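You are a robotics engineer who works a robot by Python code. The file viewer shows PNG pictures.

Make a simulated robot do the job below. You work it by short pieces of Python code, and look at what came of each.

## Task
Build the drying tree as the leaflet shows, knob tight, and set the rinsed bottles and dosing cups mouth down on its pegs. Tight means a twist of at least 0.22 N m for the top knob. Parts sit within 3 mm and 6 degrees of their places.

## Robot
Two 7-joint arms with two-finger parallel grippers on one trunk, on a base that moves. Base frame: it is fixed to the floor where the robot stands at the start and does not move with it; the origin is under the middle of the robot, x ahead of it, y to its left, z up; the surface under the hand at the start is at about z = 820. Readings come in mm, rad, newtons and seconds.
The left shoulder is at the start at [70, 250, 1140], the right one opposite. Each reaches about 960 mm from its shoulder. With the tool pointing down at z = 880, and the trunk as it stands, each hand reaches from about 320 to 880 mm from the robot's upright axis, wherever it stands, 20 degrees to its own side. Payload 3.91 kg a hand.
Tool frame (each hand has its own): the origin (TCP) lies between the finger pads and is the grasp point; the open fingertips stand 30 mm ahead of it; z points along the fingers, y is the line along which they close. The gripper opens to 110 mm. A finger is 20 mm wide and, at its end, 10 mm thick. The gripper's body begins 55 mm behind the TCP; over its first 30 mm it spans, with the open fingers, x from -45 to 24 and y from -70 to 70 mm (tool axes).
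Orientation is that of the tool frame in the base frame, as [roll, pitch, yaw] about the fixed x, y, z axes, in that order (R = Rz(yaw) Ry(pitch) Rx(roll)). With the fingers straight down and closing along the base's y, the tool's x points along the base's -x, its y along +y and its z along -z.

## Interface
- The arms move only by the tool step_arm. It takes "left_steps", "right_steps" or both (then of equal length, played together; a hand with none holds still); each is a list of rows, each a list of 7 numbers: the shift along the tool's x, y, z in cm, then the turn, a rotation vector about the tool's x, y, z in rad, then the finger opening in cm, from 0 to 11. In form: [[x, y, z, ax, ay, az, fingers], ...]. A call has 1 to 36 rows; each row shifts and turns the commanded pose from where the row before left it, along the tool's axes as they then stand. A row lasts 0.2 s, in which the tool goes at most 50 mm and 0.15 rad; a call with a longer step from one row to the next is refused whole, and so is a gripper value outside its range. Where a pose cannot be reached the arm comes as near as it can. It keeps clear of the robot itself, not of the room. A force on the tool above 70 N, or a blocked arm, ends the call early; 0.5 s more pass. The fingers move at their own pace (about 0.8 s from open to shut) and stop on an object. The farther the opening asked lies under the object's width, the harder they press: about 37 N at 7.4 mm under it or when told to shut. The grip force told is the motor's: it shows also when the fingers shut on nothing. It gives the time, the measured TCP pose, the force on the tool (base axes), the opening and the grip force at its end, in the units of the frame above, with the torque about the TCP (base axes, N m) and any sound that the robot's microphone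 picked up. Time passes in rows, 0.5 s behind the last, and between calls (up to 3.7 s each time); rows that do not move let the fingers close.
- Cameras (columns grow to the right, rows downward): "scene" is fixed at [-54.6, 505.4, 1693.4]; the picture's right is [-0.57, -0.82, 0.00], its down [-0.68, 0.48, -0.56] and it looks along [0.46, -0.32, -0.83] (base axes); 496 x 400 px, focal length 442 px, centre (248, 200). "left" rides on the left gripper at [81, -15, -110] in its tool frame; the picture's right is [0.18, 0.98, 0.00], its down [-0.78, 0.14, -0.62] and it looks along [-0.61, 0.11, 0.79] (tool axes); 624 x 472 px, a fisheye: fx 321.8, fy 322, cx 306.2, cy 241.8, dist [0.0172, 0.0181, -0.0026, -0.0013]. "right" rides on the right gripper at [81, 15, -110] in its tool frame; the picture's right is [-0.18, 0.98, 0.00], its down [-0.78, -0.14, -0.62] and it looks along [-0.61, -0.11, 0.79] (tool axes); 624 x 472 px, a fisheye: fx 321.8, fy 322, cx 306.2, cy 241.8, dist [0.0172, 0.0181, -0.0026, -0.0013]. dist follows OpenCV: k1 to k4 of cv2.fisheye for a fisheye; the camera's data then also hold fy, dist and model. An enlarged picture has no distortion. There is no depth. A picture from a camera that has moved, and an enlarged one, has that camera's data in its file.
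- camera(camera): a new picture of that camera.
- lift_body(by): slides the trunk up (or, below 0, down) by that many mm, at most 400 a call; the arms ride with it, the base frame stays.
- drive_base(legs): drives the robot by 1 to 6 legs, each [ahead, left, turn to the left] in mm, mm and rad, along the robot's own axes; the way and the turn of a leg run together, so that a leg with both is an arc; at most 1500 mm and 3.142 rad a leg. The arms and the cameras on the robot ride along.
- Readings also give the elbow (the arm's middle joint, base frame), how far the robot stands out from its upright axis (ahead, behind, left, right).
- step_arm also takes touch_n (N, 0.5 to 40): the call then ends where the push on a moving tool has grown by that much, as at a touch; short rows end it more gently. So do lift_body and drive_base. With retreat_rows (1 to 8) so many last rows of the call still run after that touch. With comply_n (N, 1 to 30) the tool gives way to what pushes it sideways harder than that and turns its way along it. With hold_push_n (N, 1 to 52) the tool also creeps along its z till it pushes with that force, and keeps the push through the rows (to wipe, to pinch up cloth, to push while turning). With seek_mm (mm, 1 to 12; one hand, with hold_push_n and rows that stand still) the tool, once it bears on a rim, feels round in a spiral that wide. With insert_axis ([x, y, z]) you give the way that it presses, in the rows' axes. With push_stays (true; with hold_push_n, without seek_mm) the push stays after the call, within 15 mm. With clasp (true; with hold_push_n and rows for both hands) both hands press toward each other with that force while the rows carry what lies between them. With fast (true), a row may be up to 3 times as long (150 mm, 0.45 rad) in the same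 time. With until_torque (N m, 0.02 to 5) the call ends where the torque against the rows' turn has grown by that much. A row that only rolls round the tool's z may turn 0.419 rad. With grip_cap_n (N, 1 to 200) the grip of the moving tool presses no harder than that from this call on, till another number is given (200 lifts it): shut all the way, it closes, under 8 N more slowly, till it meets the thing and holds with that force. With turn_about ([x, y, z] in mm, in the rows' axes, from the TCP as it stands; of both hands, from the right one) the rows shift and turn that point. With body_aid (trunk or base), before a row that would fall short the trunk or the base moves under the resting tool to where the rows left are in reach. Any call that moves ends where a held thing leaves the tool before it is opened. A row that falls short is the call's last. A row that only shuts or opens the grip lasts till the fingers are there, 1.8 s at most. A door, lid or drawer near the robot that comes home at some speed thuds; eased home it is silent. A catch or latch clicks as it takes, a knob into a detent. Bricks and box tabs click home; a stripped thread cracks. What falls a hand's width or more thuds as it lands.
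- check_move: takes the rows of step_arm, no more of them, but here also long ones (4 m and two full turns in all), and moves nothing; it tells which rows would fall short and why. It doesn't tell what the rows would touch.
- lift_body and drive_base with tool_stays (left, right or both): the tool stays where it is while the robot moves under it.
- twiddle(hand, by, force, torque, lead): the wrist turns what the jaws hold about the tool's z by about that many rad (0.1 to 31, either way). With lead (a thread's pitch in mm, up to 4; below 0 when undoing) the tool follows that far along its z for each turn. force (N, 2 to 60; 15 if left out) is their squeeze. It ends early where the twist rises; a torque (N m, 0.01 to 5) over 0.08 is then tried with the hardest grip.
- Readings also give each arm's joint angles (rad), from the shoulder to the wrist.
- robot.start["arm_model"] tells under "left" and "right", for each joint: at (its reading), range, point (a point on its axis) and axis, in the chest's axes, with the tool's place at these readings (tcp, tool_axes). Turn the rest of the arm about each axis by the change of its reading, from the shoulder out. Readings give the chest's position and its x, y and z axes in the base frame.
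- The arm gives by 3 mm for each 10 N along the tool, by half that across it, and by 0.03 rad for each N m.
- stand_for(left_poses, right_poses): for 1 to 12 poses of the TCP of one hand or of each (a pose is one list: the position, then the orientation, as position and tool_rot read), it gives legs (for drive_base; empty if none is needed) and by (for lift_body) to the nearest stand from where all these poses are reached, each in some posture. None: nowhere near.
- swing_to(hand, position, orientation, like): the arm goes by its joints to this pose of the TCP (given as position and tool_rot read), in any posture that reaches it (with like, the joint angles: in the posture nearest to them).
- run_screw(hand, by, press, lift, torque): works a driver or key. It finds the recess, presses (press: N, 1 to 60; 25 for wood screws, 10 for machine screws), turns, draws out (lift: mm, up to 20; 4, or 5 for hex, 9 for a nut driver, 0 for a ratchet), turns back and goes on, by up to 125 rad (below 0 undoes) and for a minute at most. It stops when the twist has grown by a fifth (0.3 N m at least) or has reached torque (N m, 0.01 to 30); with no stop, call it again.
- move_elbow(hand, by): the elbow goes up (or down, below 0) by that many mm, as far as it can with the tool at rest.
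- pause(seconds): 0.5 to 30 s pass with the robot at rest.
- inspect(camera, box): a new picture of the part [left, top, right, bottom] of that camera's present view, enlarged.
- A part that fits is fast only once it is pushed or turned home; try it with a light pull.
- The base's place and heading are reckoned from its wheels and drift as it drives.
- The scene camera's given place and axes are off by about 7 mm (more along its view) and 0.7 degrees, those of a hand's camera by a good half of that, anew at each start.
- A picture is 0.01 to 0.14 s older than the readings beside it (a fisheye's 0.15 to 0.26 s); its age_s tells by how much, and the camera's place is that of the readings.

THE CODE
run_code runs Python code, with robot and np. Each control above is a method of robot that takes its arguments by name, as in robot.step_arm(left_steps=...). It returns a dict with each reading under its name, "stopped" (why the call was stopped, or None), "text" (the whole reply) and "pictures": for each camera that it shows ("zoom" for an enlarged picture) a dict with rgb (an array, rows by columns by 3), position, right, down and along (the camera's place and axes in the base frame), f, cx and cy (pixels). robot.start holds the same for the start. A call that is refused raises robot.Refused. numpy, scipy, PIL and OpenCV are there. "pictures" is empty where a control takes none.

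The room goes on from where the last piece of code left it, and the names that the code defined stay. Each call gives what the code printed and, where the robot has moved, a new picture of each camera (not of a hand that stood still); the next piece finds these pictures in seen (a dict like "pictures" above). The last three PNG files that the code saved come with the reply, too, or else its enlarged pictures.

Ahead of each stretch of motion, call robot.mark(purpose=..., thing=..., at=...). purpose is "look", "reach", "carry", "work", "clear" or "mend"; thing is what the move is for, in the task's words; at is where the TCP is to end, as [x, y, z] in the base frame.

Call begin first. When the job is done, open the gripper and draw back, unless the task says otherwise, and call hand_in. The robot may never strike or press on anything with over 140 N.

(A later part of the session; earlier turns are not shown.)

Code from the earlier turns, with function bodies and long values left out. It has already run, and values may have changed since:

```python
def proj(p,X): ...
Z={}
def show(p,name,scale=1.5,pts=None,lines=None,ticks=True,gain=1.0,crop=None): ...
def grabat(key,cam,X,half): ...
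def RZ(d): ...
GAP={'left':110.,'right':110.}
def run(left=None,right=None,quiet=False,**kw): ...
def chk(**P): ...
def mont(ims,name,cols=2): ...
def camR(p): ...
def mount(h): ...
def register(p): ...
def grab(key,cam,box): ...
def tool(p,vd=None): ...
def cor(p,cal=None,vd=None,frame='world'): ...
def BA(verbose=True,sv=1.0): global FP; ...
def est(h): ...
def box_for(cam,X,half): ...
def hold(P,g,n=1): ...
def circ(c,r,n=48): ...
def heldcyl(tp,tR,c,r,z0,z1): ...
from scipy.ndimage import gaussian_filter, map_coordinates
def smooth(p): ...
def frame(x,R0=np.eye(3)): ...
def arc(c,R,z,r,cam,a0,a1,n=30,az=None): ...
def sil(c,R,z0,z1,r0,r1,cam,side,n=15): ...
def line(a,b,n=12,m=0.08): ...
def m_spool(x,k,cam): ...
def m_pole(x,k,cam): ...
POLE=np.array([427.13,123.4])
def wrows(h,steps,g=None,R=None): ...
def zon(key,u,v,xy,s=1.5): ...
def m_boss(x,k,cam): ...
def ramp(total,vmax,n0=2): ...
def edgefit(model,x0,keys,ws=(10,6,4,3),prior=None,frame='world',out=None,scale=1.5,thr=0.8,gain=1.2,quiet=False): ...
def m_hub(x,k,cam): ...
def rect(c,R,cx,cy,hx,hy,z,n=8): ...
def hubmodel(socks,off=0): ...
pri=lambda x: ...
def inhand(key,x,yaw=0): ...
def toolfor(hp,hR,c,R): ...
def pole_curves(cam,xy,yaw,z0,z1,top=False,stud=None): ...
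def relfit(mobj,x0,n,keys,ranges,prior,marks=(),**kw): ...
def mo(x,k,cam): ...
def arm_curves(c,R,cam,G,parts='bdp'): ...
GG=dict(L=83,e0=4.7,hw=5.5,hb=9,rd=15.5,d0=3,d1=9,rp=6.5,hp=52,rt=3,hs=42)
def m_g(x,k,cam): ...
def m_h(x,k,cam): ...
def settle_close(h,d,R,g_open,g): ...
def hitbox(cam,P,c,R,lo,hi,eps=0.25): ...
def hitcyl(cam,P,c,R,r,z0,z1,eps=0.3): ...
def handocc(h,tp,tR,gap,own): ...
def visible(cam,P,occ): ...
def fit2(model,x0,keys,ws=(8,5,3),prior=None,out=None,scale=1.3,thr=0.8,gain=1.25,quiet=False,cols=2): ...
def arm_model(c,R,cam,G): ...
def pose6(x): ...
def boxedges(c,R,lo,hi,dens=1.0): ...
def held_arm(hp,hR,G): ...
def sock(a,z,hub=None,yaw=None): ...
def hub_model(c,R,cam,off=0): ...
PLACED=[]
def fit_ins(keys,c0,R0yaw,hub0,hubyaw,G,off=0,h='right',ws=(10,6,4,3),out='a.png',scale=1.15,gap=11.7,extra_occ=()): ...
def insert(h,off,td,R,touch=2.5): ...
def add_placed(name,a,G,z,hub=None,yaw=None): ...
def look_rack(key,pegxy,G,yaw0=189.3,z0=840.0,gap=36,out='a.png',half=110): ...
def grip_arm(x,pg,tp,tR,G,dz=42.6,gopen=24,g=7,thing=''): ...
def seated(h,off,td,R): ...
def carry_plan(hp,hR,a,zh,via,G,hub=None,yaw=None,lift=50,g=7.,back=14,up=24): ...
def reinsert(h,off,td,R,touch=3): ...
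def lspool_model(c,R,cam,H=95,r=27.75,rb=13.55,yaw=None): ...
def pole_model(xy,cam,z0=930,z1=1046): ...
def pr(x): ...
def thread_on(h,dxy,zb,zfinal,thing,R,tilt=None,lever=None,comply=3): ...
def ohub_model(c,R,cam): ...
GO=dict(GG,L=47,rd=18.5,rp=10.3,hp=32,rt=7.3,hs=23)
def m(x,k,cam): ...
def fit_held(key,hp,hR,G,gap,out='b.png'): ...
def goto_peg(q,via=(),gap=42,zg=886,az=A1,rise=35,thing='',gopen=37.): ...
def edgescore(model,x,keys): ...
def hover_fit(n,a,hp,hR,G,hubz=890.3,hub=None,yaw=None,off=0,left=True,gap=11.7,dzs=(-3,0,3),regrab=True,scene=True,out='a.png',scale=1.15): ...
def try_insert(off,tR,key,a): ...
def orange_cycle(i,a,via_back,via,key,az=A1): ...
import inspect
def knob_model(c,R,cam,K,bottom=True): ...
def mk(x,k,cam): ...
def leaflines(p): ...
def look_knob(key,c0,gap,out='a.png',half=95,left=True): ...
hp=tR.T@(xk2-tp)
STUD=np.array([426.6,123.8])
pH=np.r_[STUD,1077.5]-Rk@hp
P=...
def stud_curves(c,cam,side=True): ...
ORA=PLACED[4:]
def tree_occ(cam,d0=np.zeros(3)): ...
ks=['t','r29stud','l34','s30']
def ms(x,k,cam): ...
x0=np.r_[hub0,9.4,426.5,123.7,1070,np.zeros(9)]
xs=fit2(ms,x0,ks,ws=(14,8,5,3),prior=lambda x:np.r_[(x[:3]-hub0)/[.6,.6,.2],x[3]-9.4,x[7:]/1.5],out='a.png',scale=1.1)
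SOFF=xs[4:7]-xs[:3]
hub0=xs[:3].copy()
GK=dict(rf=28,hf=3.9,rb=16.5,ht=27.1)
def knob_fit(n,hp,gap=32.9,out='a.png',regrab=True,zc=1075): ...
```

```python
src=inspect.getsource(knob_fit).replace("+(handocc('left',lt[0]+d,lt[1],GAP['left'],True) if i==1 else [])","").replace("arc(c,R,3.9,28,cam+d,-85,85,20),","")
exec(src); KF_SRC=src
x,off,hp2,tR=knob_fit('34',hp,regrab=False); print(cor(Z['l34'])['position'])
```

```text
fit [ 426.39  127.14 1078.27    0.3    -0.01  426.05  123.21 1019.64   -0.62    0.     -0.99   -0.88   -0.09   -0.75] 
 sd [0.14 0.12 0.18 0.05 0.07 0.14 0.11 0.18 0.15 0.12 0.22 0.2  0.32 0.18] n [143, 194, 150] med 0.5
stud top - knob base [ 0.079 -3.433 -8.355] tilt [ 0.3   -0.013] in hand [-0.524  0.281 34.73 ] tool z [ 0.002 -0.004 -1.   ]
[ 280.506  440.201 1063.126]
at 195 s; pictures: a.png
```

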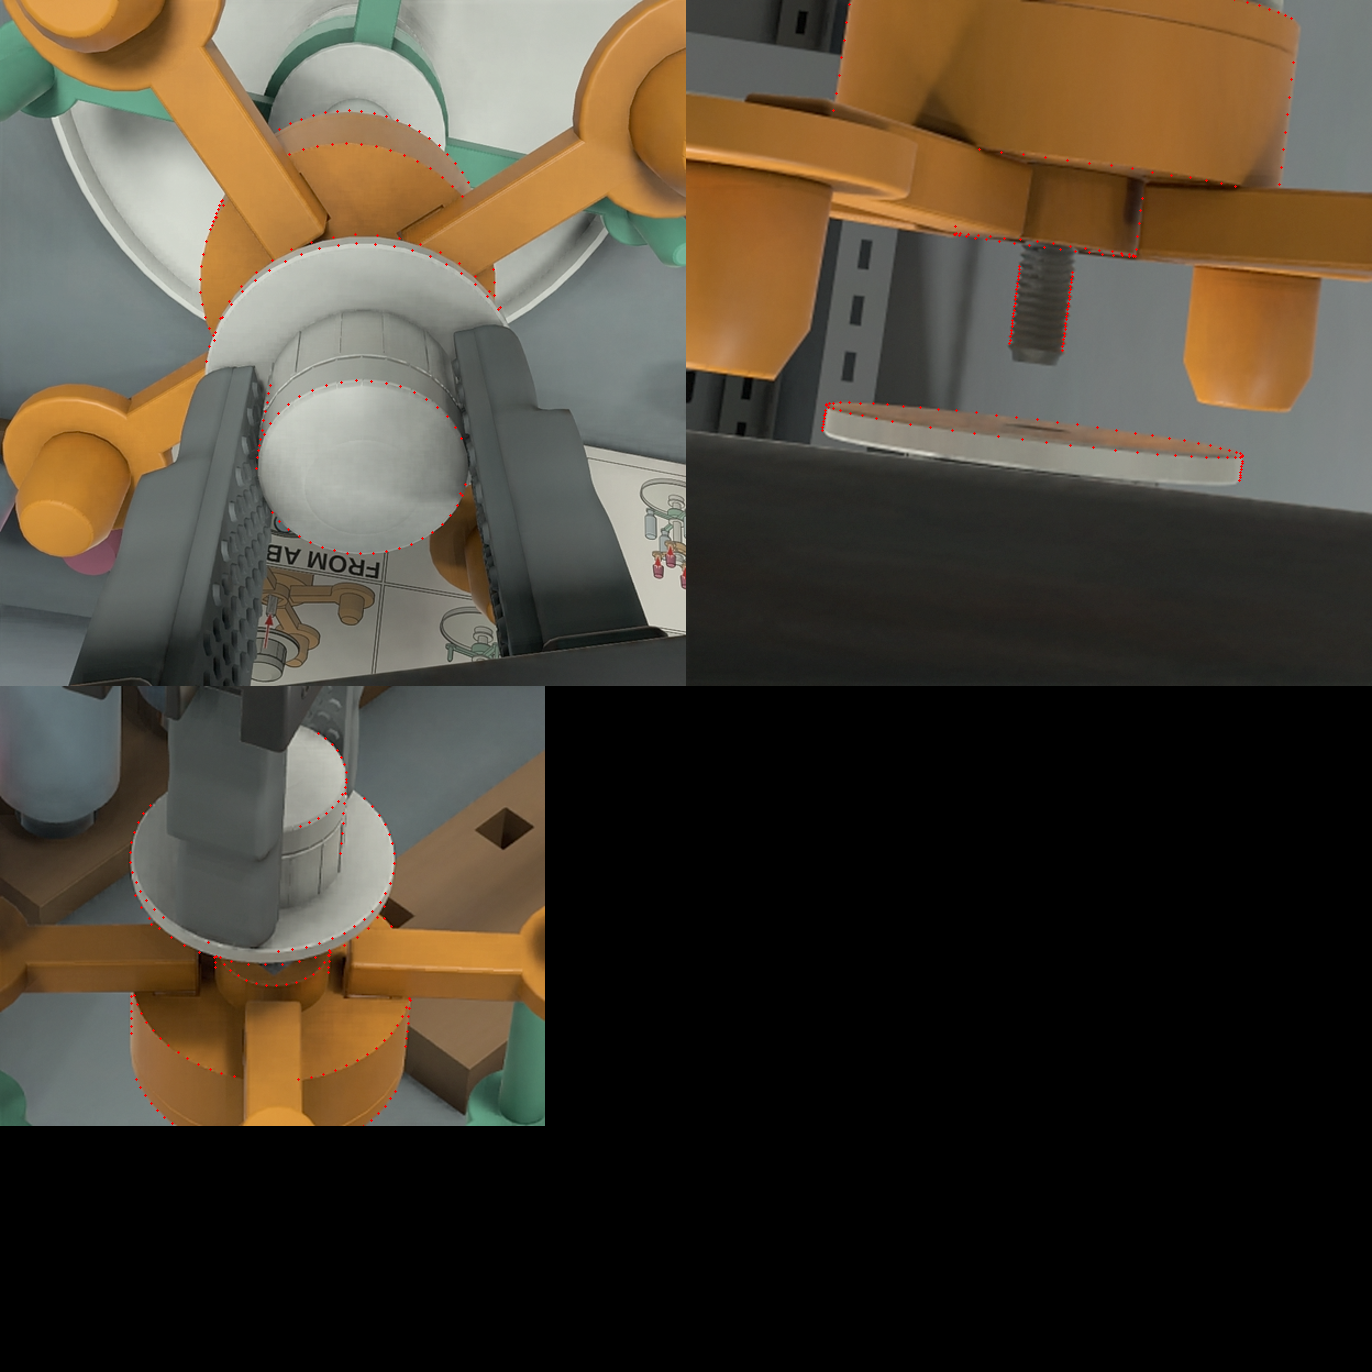

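```python
for k in('l34','l30'):
    C=cor(Z[k]); cam=np.asarray(C['position']); c=x[5:8]+SOFF; d=x[11:14]
    for side in(1,-1):
        Q=sil(c,np.eye(3),-14,-2,3.65,3.65,cam+d,side,241); U=proj(C,Q-d); im=Z[k]['rgb'].astype(float).mean(2)
        v=map_coordinates(im,[U[:,1]-.5,U[:,0]-.5],order=1); zz=np.linspace(-14,-2,241); v=v-np.polyval(np.polyfit(zz,v,2),zz)
        ps=np.linspace(1,2.2,241); a=[np.sum(v*np.hanning(241)*np.exp(2j*np.pi*zz/p)) for p in ps]; j=np.argmax(np.abs(a)); print(k,side,ps[j],round(abs(a[j])),np.angle(a[j]).round(2))
hp=hp2
dx,dy,dz=off*[.8,.8,1]; g=-dz-1.2
st=[[dx*.6,dy*.6,-g*.35],[dx*.4,dy*.4,-g*.35],[0,0,-g*.3]]+[[0,0,-1.0]]*9
e=est('right'); robot.mark(purpose='carry',thing='knob',at=(e[0]+[dx,dy,dz-2]).tolist())
r=run(right=wrows('right',st,R=tR),touch_n=2.5)
x,off,hp2,tR=knob_fit('35',hp)
```

```text
l34 1 1.245 1196 -1.73
l34 -1 1.27 1068 -1.11
l30 1 1.23 289 -2.23
l30 -1 1.17 190 2.85
t 198.0 stopped: None
  right [425.8, 124.1, 1095.6] [-3.137, 0.0, -2.59] F [0.8, -0.1, 0.1] T [0.0, -0.03, -0.01] gap 32.9 grip 29.0 
    q [1.546, 0.038, -1.553, 1.796, -1.597, 1.595, -1.937] elb [469.1, -247.5, 1279.2]
  | right joints allow a turn about the tool's z of: [4.887, -1.047]
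fit [ 425.62  124.32 1062.15    0.03   -0.11  425.94  123.2  1019.57   -0.61    0.39    0.05   -0.59   -1.04   -0.99] 
 sd [0.14 0.12 0.19 0.06 0.06 0.14 0.12 0.18 0.15 0.12 0.22 0.22 0.36 0.19] n [141, 166, 127] med 0.48
stud top - knob base [ 0.724 -0.628  7.68 ] tilt [ 0.026 -0.114] in hand [-0.533  0.247 34.789] tool z [ 0.003 -0.004 -1.   ]
at 198 s; pictures: scene, right, a.png
```

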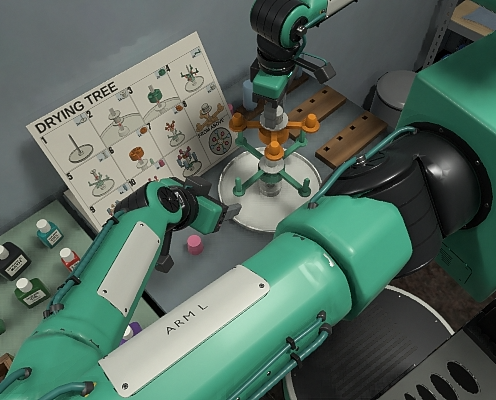

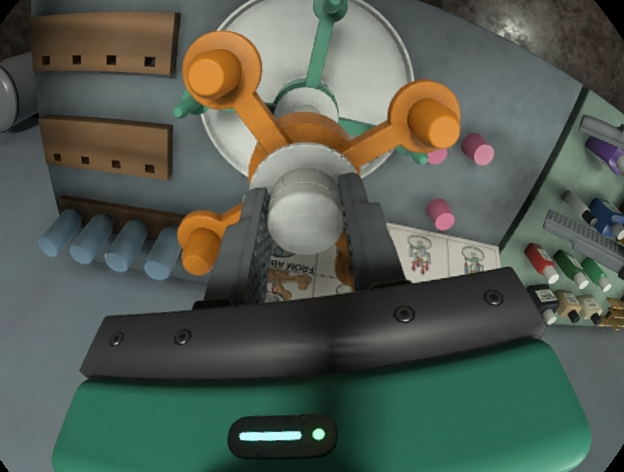

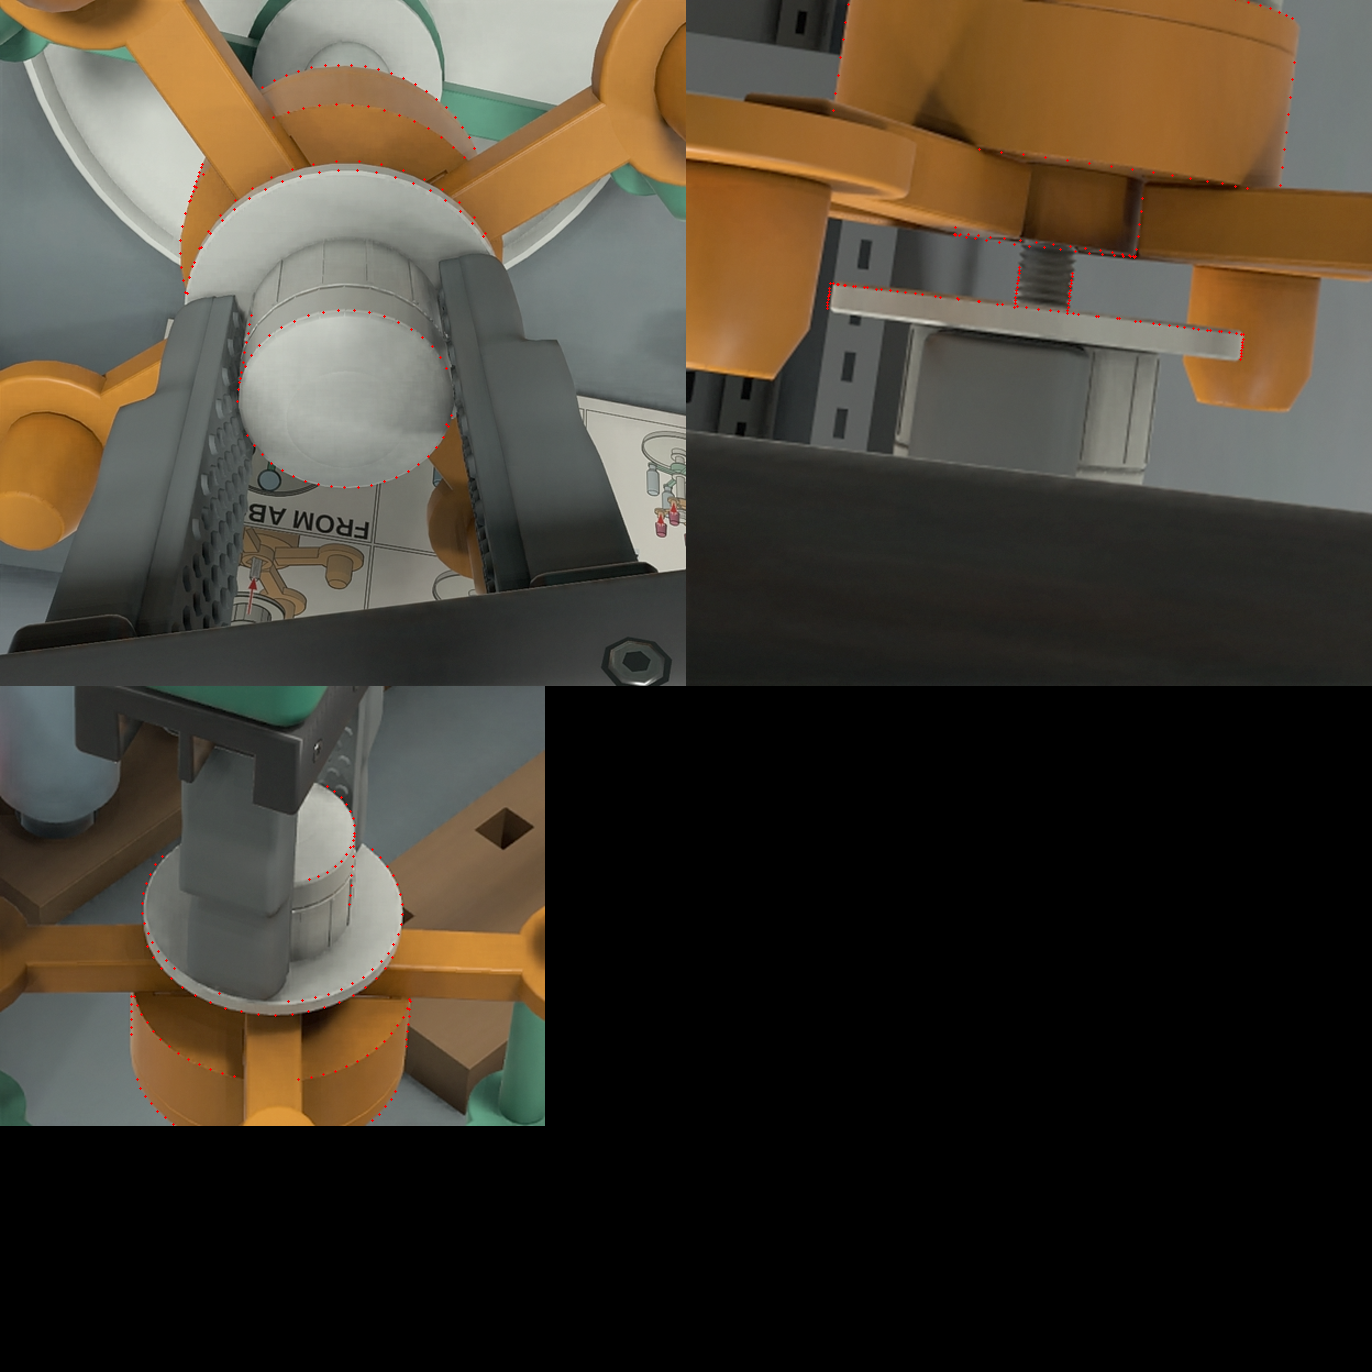

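```python
st=[[.3,-.3,-.7],[.2,-.15,-.9]]+[[0,0,-.9]]*9
r=run(right=wrows('right',st,R=tR),touch_n=2.5)
x,off,hp2,tR=knob_fit('36',hp)
```

```text
t 199.6 stopped: stopped in row 5 (right hand): the force on the tool changed by as much as was asked; the commanded pose now lies on the row's line, as far along as the tool got
  right [426.4, 122.7, 1092.9] [-3.139, 0.0, -2.588] F [0.4, 2.1, 0.2] T [0.08, -0.03, 0.01] gap 32.9 grip 29.3 
    q [1.541, 0.042, -1.557, 1.796, -1.602, 1.59, -1.939] elb [470.6, -247.0, 1279.2]
  | right joints allow a turn about the tool's z of: [4.887, -1.047]
  | stopped in row 5 (right hand): the force on the tool changed by as much as was asked; the commanded pose now lies on the row's line, as far along as the tool got
fit [ 426.31  123.9  1058.39    0.64    0.06  426.    123.18 1019.62   -0.5    -0.21   -0.63   -0.59   -0.35   -0.85] 
 sd [0.14 0.12 0.18 0.06 0.06 0.14 0.12 0.18 0.15 0.12 0.22 0.2  0.32 0.18] n [143, 157, 129] med 0.5
stud top - knob base [ 0.1   -0.218 11.506] tilt [0.641 0.065] in hand [-0.551  0.325 34.87 ] tool z [ 0.003 -0.001 -1.   ]
at 200 s; pictures: scene, a.png
```

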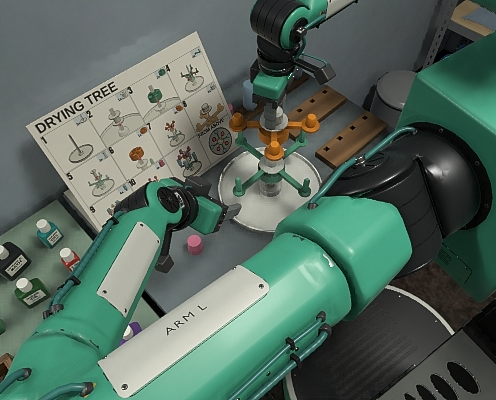

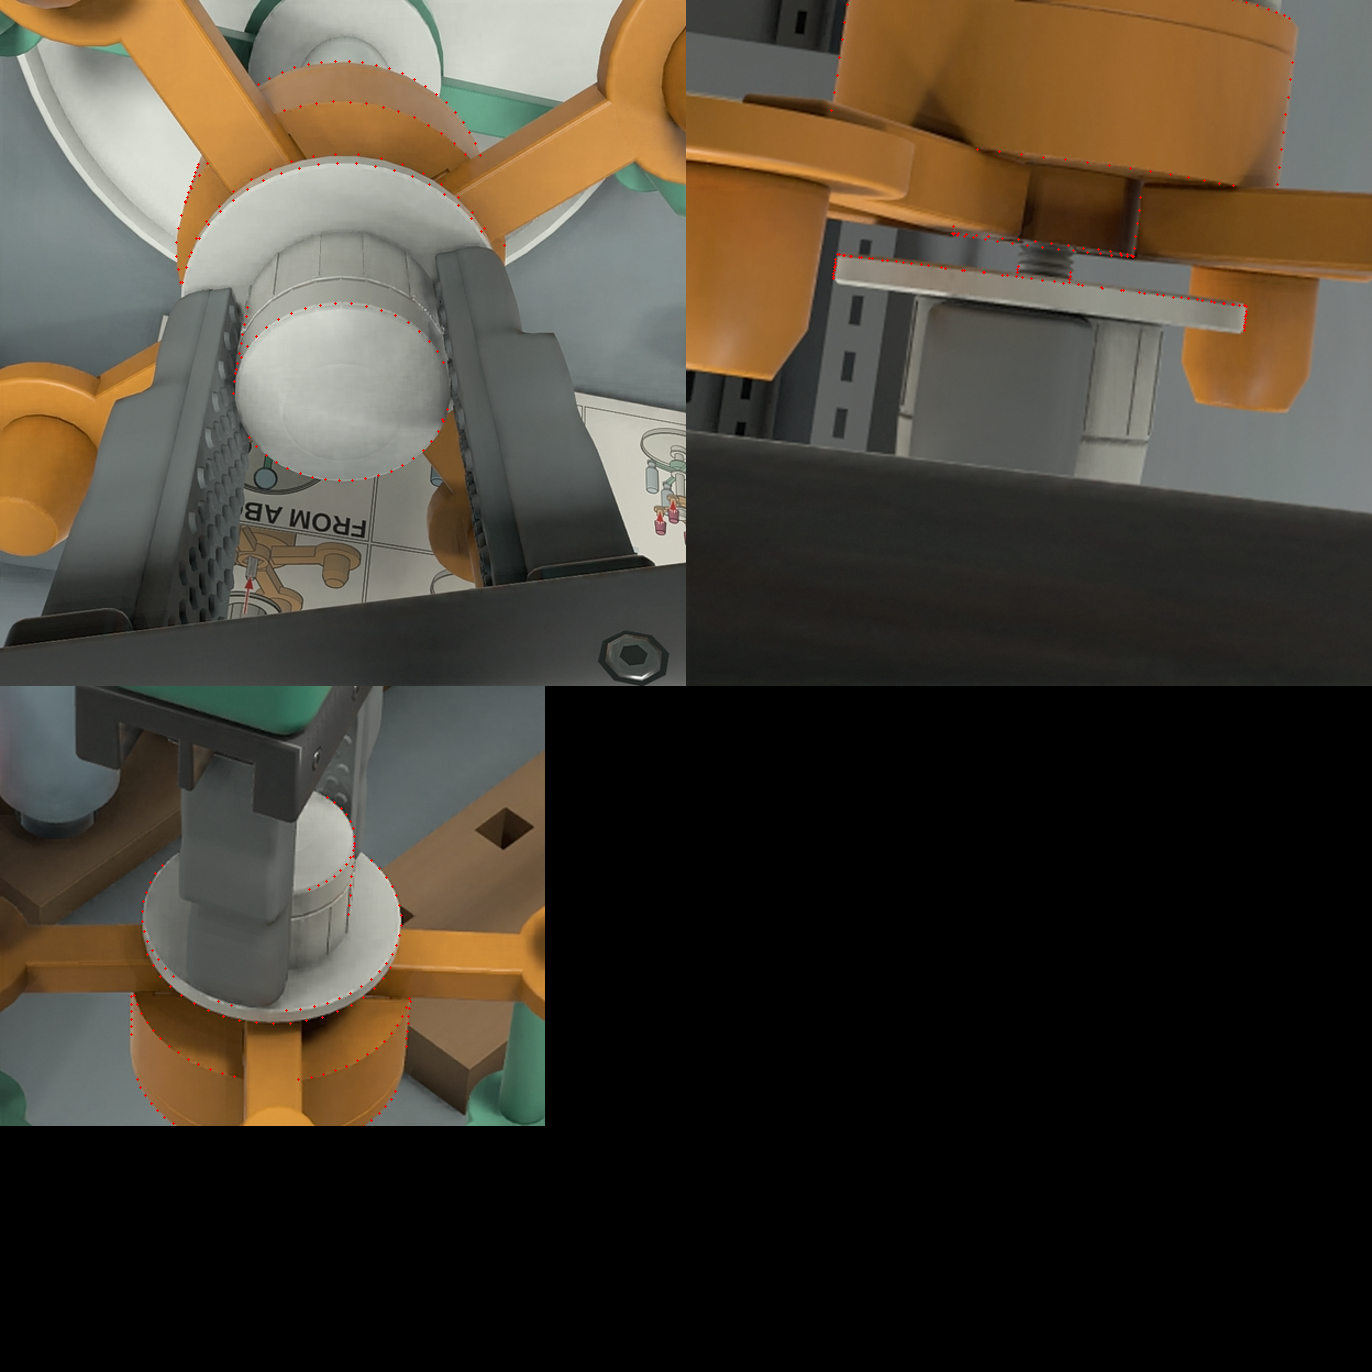

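```python
e=est('right'); robot.mark(purpose='work',thing='knob',at=(e[0]-[0,0,4.8]).tolist())
ang=ramp(4.6,.415,1); print(ang.round(2))
rows=[[0,0,0,0,0,a,2.7] for a in ang]
try:
    r=run(right=rows,hold_push_n=3,until_torque=.12,turn_about=[-.55,.25,0])
except robot.Refused as ex:
    print('refused',ex); r=None
if r: x,off,hp2,tR=knob_fit('37',hp)
```

```text
[0.19 0.38 0.38 0.38 0.38 0.38 0.38 0.38 0.38 0.38 0.38 0.38 0.19]
t 202.8 stopped: None
  right [426.8, 122.1, 1092.9] [-3.141, -0.001, -0.9] F [-0.5, 0.7, 2.4] T [0.03, -0.07, 0.07] gap 32.9 grip 28.8 
    q [1.484, 0.042, -1.506, 1.794, -1.648, 1.648, 2.648] elb [469.0, -250.8, 1255.6]
  | right joints allow a turn about the tool's z of: [0.349, -5.585]
fit [ 426.27  124.09 1057.56    0.44    0.12  425.95  123.39 1019.64   -0.15    0.43   -0.76   -0.73   -0.73   -0.71] 
 sd [0.14 0.12 0.18 0.08 0.07 0.14 0.12 0.18 0.15 0.13 0.23 0.2  0.32 0.18] n [141, 132, 135] med 0.53
stud top - knob base [ 0.094 -0.203 12.352] tilt [0.443 0.124] in hand [-0.852  0.073 35.095] tool z [ 0.002  0.001 -1.   ]
at 203 s; pictures: scene, right, a.png
```

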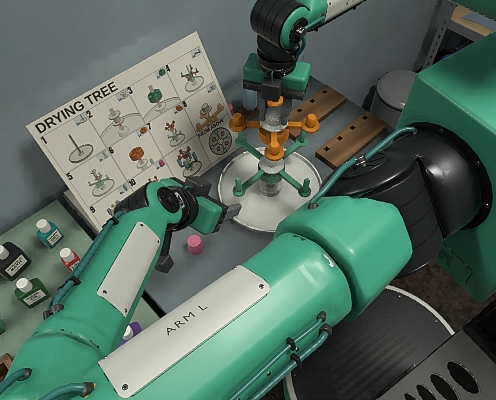

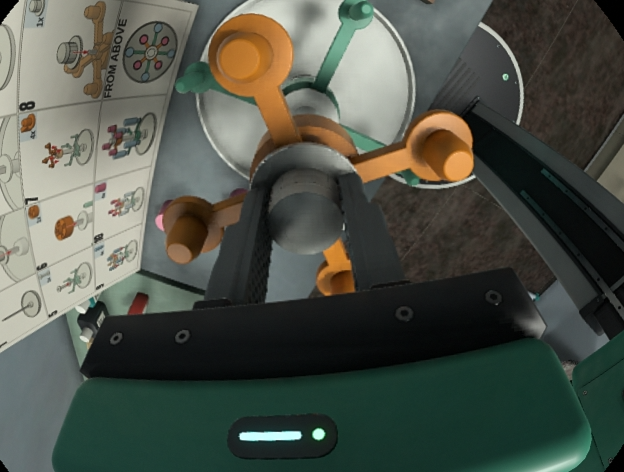

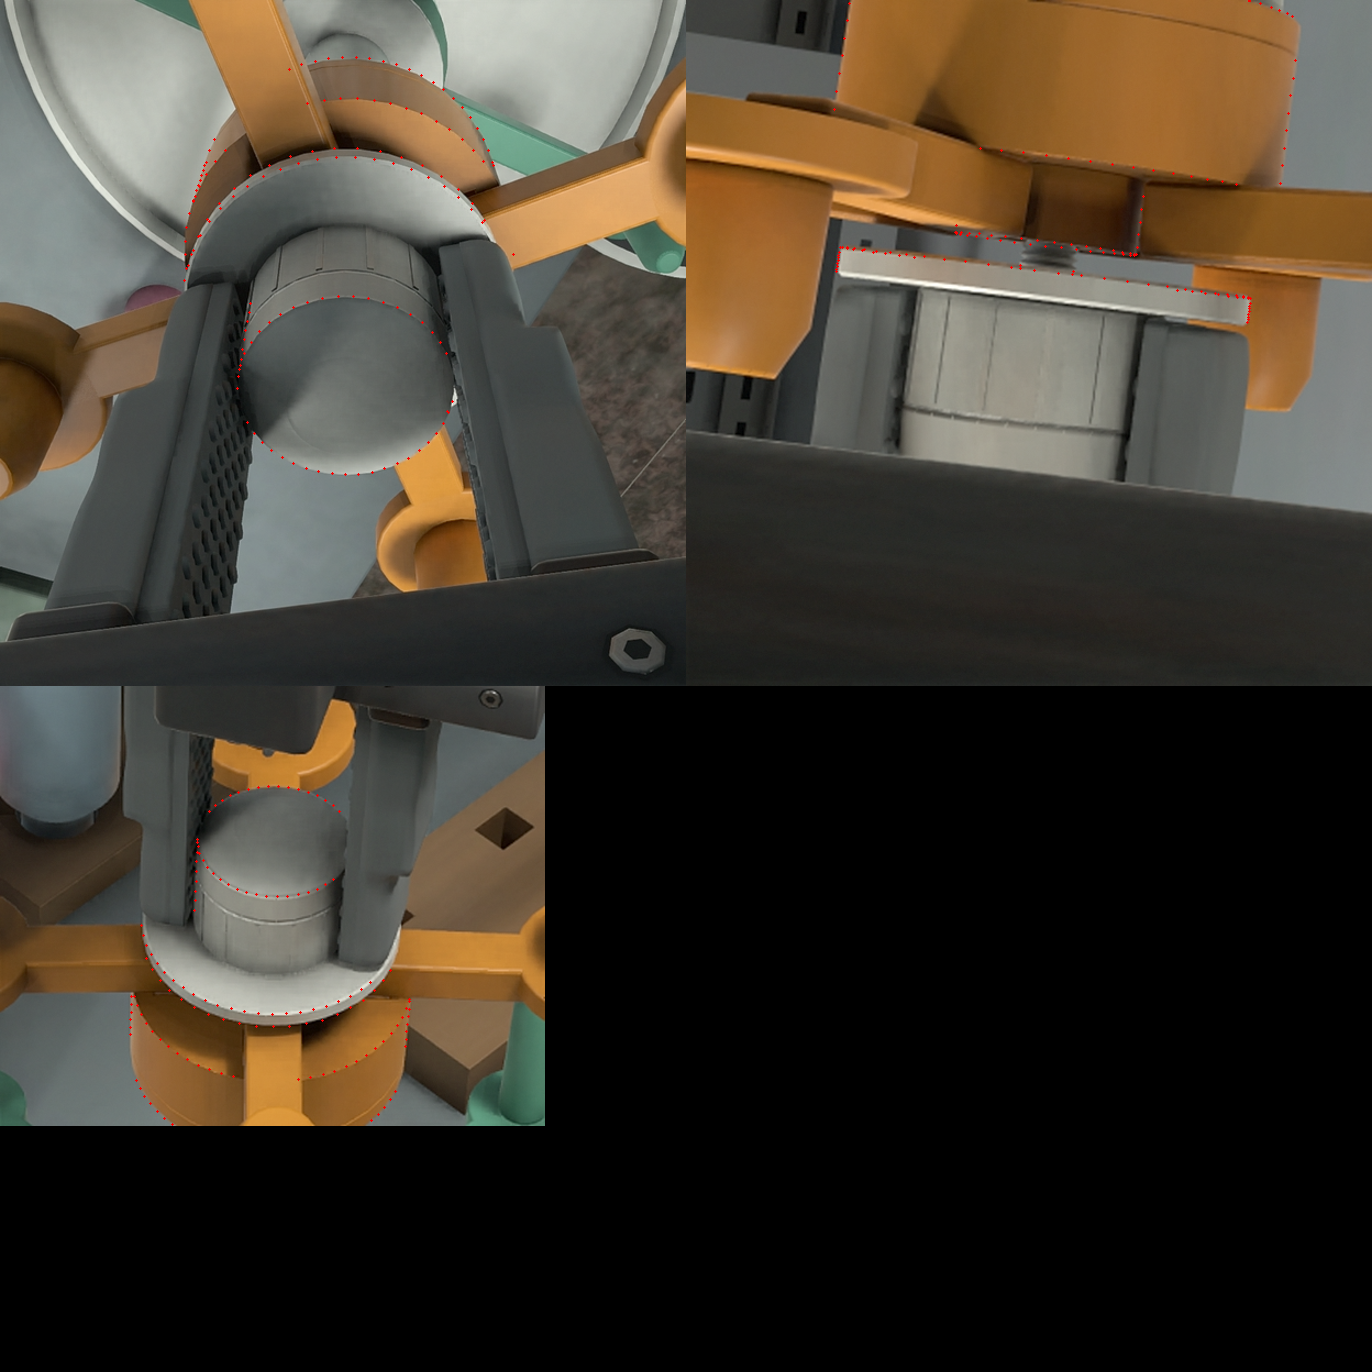

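```python
def stroke(A,shift=(0,0,0),back=None):
    back=A if back is None else back
    rows=[list(np.array(shift)/10)+[0,0,0,4.0]]+[[0,0,0,0,0,-a,4.0] for a in ramp(back,.415,1)]+[[0,0,0,0,0,0,2.7]]
    r=run(right=rows,quiet=True); print('back',r['stopped'],r['right_position'],r['right_contact_force'],r['right_torque'],r['right_finger_gap'])
    assert r['stopped'] is None
    r=run(right=[[0,0,0,0,0,a,2.7] for a in ramp(A,.415,1)],hold_push_n=2,until_torque=.14,quiet=True)
    print('turn',r['stopped'],r['right_position'],r['right_contact_force'],r['right_torque'],r['right_joint angles'][6]); return r
r=stroke(5.3,(-.7,0,-1.2))
if r['stopped'] is None and np.abs(r['right_contact_force'][:2]).max()<4: r=stroke(5.3,(0,0,-.8))
x,off,hp2,tR=knob_fit('38',hp); print('gap to hub',x[2]-x[7]-34)
```

```text
back None [426.5, 123.6, 1093.1] [0.7, 1.7, -0.4] [0.05, -0.04, 0.02] 33.1
turn None [426.4, 123.6, 1092.1] [-0.6, -0.9, 2.5] [0.04, -0.03, 0.03] 2.648
back None [426.7, 123.7, 1091.7] [0.6, 1.7, 0.3] [0.04, -0.02, -0.04] 32.5
turn None [425.9, 124.2, 1091.2] [0.7, 2.6, -0.8] [0.04, -0.04, 0.06] 2.653
fit [ 426.28  124.07 1055.53    0.39    0.03  425.89  123.44 1019.6    -0.39   -0.72    0.01   -0.86   -0.1    -0.66] 
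 sd [0.14 0.12 0.18 0.1  0.08 0.14 0.12 0.18 0.14 0.13 0.23 0.2  0.31 0.18] n [140, 120, 135] med 0.49
stud top - knob base [ 0.027 -0.132 14.332] tilt [0.393 0.033] in hand [ 0.325  0.012 35.642] tool z [ 0.     0.001 -1.   ]
gap to hub 1.9370824394683268
at 218 s; pictures: scene, a.png
```

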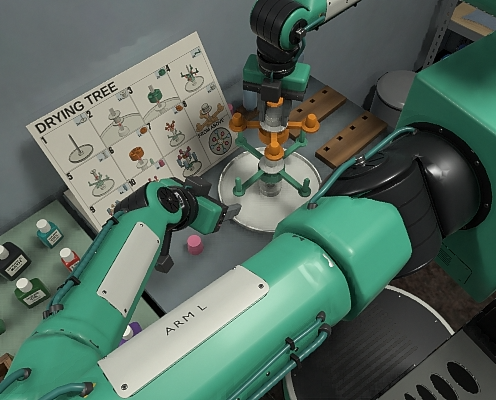

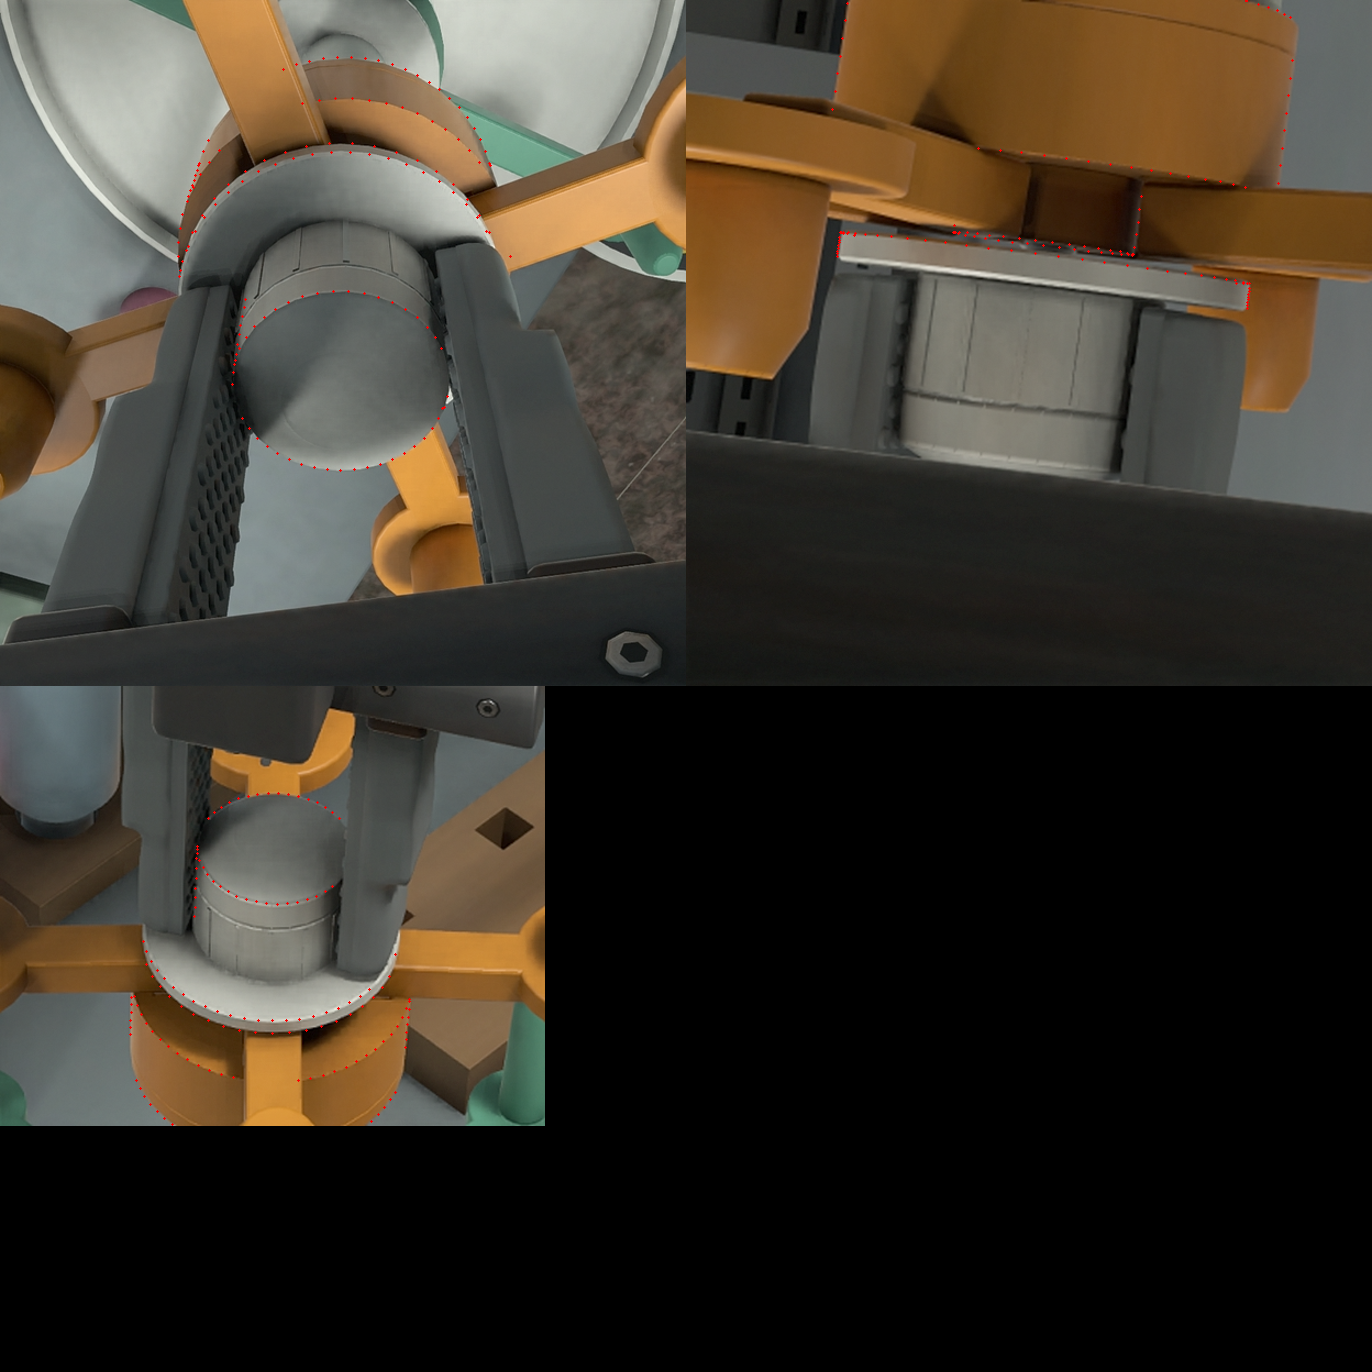

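```python
r=stroke(5.3,(0,0,-.3))
x,off,hp2,tR=knob_fit('39',hp,out='b.png'); print('gap to hub',x[2]-x[7]-34)
est('left'); show(grabat('l39z','left',np.r_[STUD,1054],16),'a.png',1.3,gain=1.3)
```

```text
back None [427.2, 123.1, 1089.2] [3.3, -0.6, 0.1] [0.04, -0.02, 0.03] 32.8
turn None [427.7, 122.9, 1089.0] [3.6, 0.9, 1.8] [0.07, -0.04, 0.04] 2.653
fit [ 426.36  123.78 1054.17   -0.15   -0.05  425.94  123.38 1019.63   -1.03   -0.62   -0.57   -0.61   -0.37   -0.66] 
 sd [0.14 0.12 0.18 0.13 0.1  0.14 0.12 0.18 0.14 0.13 0.24 0.2  0.32 0.18] n [141, 100, 135] med 0.48
stud top - knob base [-0.013  0.094 15.737] tilt [-0.146 -0.054] in hand [-0.432  0.122 35.35 ] tool z [ 0.003  0.001 -1.   ]
gap to hub 0.5319298410526017
at 226 s; pictures: scene, b.png, a.png
```

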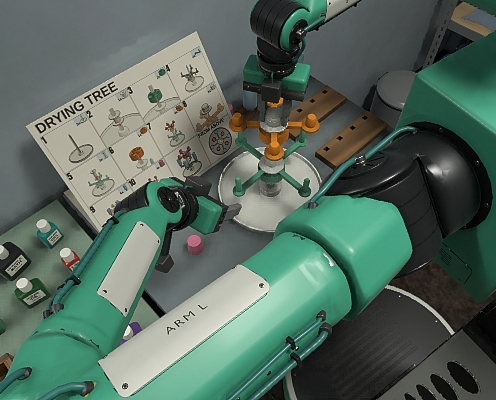

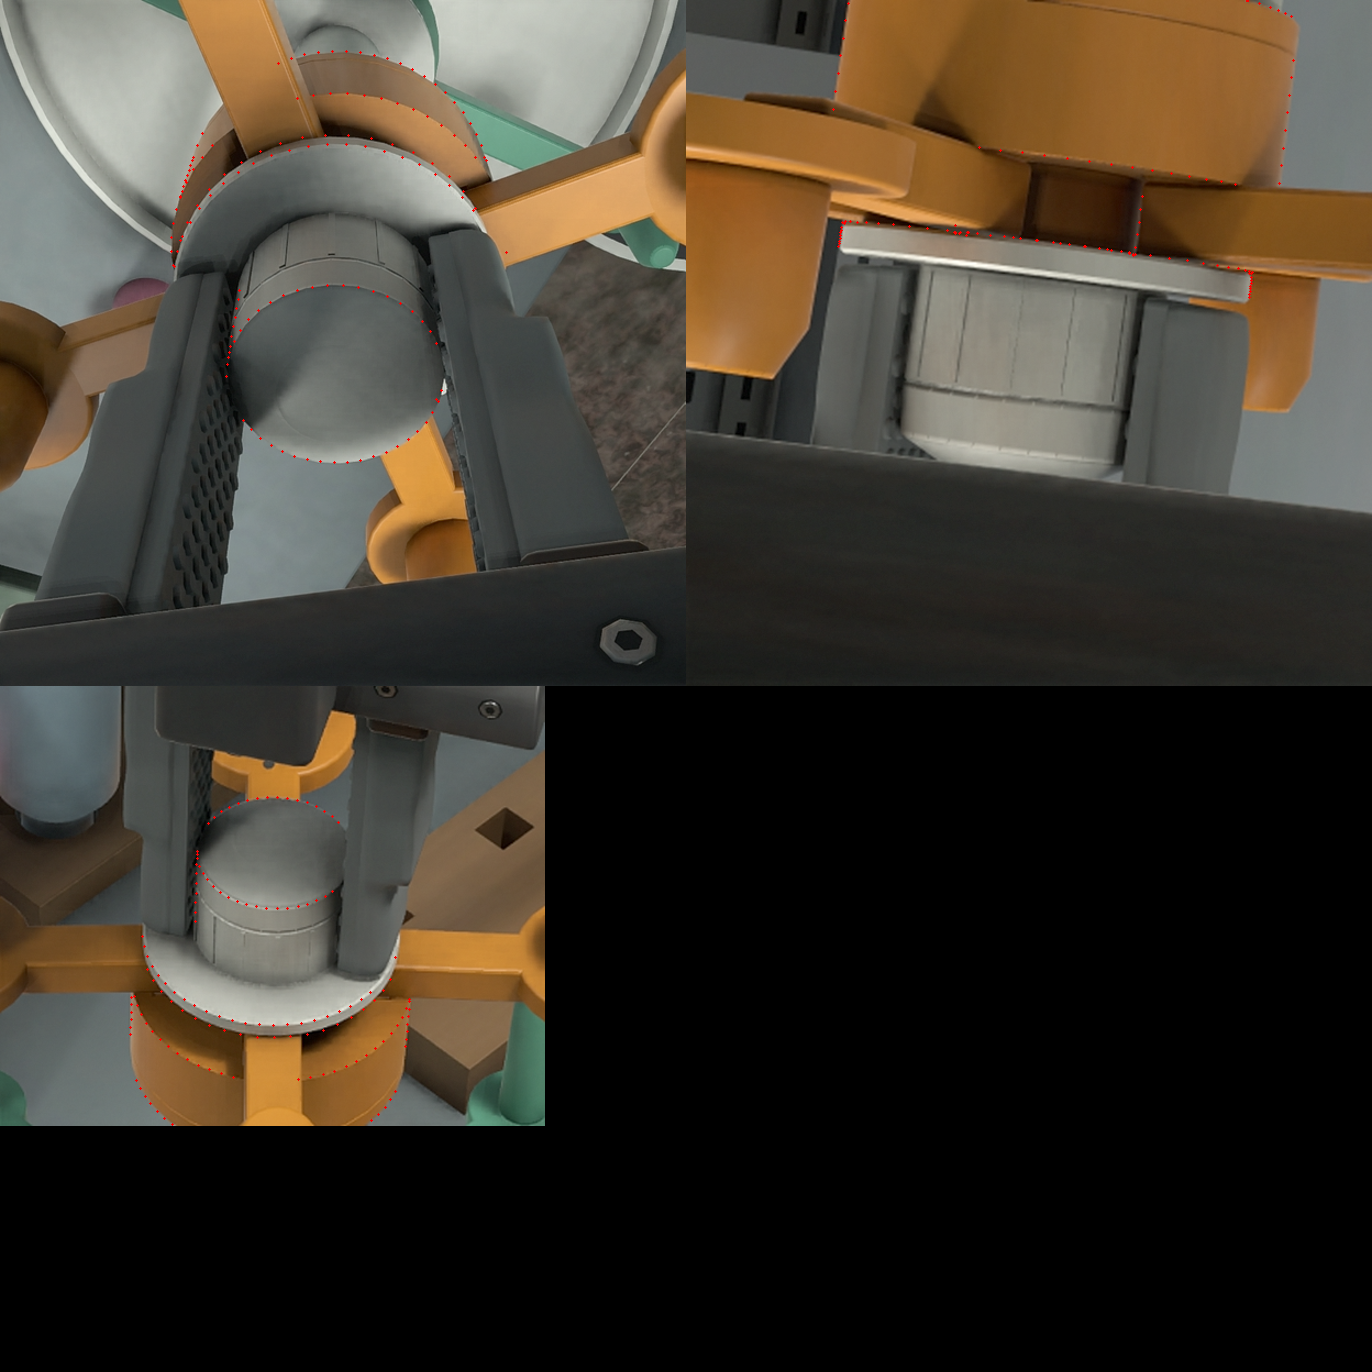

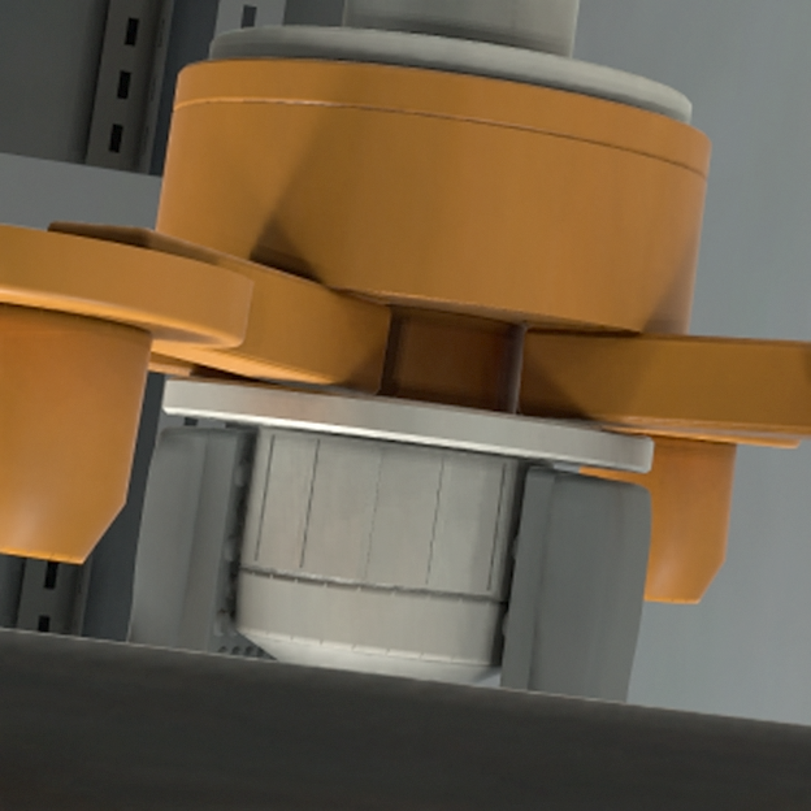

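```python
sh=tR.T@np.array([.45,0,0])+[0,0,-.4]
rows=[list(sh/10)+[0,0,0,4.0]]+[[0,0,0,0,0,-a,4.0] for a in ramp(5.3,.415,1)]+[[0,0,0,0,0,0,2.6]]
r=run(right=rows,quiet=True); print('back',r['stopped'],r['right_position'],r['right_contact_force'],r['right_torque'],r['right_finger_gap'],r['right_joint angles'][6])
ang=[.2,.35,.35,.3,.25,.2,.15]+[.1]*29
r=run(right=[[0,0,0,0,0,a,2.6] for a in ang],hold_push_n=5,until_torque=.13)
est('left'); show(grabat('l40z','left',np.r_[STUD,1054],16),'a.png',1.3,gain=1.3)
```

```text
back None [427.4, 123.4, 1088.7] [0.2, 1.1, 0.1] [0.09, -0.01, 0.0] 32.3 -2.651
t 242.0 stopped: stopped in row 34 (right hand): the torque grew by the amount asked; the commanded pose is now the measured one
  right [426.9, 123.6, 1087.9] [-3.141, 0.0, 0.019] F [-0.1, 1.5, -0.7] T [0.06, -0.03, -0.08] gap 32.5 grip 32.7 
    q [1.522, 0.042, -1.552, 1.794, -1.618, 1.595, 1.731] elb [468.4, -246.6, 1273.0]
  | right joints allow a turn about the tool's z of: [1.222, -4.712]
  | stopped in row 34 (right hand): the torque grew by the amount asked; the commanded pose is now the measured one
at 242 s; pictures: scene, right, a.png
```

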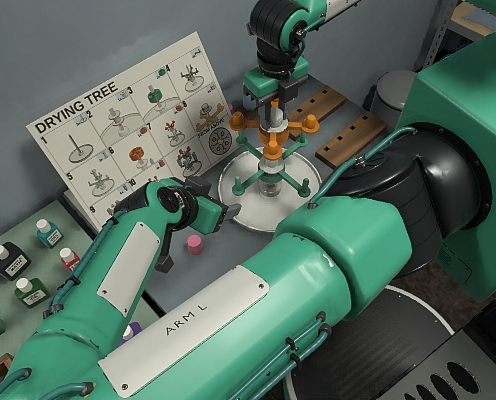

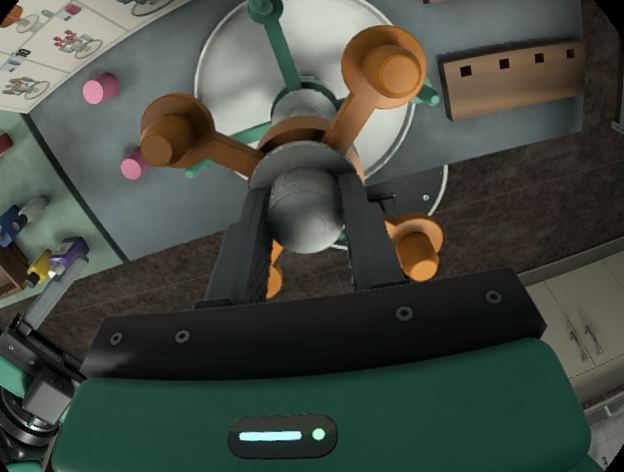

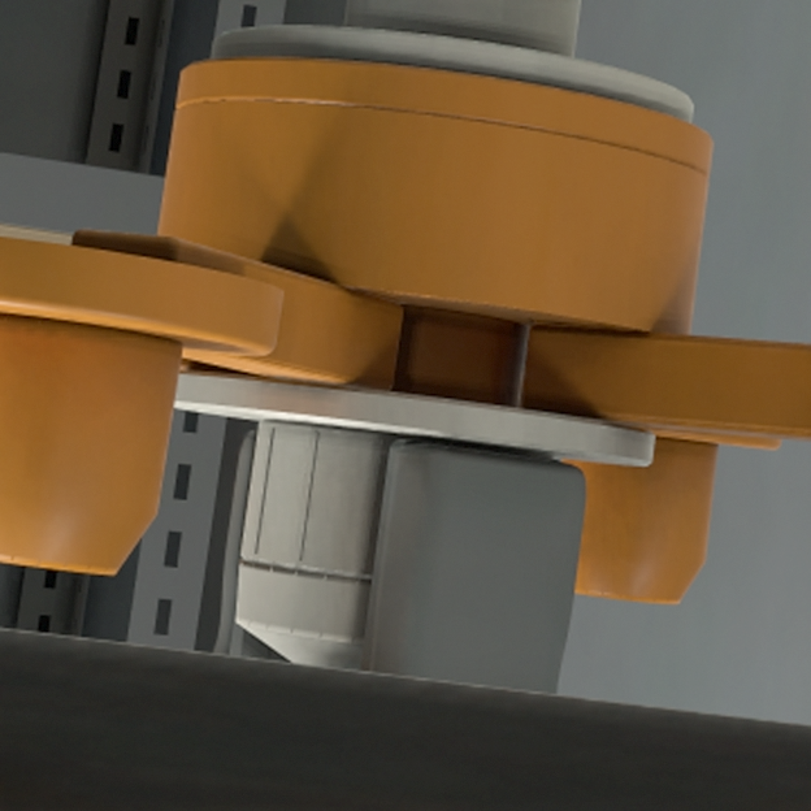

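```python
def tree_fit(keys,x0=None,out='a.png',scale=1.4,ws=(10,6,4,3),extra=lambda k,d:[]):
    """x: green centre xy, green yaw, orange centre xy, orange yaw, + shift per hand picture"""
    hk=[k for k in keys if k[0]!='s']
    x0=np.r_[427.3,123.3,9.6,426.0,123.5,52,np.zeros(3*len(hk))] if x0 is None else x0
    def m(x,k,cam):
        d=x[6+3*hk.index(k):9+3*hk.index(k)] if k in hk else np.zeros(3); o=[];oc=[]
        for a in(0,90,180,270):
            for G,z,c,y in((GG,914.3,x[0:2],x[2]),(GO,1043.4,x[3:5],x[5])):
                cs,Rs=sock(a,z,np.array(c),y); q,w=arm_model(cs,Rs,cam+d,G); o+=q; oc+=w
        I=np.eye(3); oc+=[('c',np.r_[x[3:5],0],I,30.8,1019.5,1043.4),('c',np.r_[x[3:5],0],I,28,1043,1057.6),('c',np.r_[x[3:5],0],I,16.5,1043,1081),('c',np.r_[x[0:2],0],I,30.8,890.3,914.2),('c',np.r_[x[0:2],0],I,28,924.5,928.5),('c',np.r_[x[0:2],0],I,14,914,1019.5)]
        return o,oc+extra(k,d),d
    return fit2(m,x0,keys,ws=ws,prior=lambda x:np.r_[(x[:2]-x0[:2])/3,(x[3:5]-x0[3:5])/3,x[6:]/1.5],out=out,scale=scale)
e=est('right'); grabat('s40','scene',np.r_[POLE,975],52)
xt=tree_fit(['s40'],extra=lambda k,d:handocc('right',e[0],e[1],33,False),scale=2.2)
```

```text
fit [426.97 123.67   8.39 425.73 123.71  51.58] 
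 sd [0.05 0.05 0.03 0.05 0.05 0.05] n [975] med 0.49
at 242 s; pictures: a.png
```

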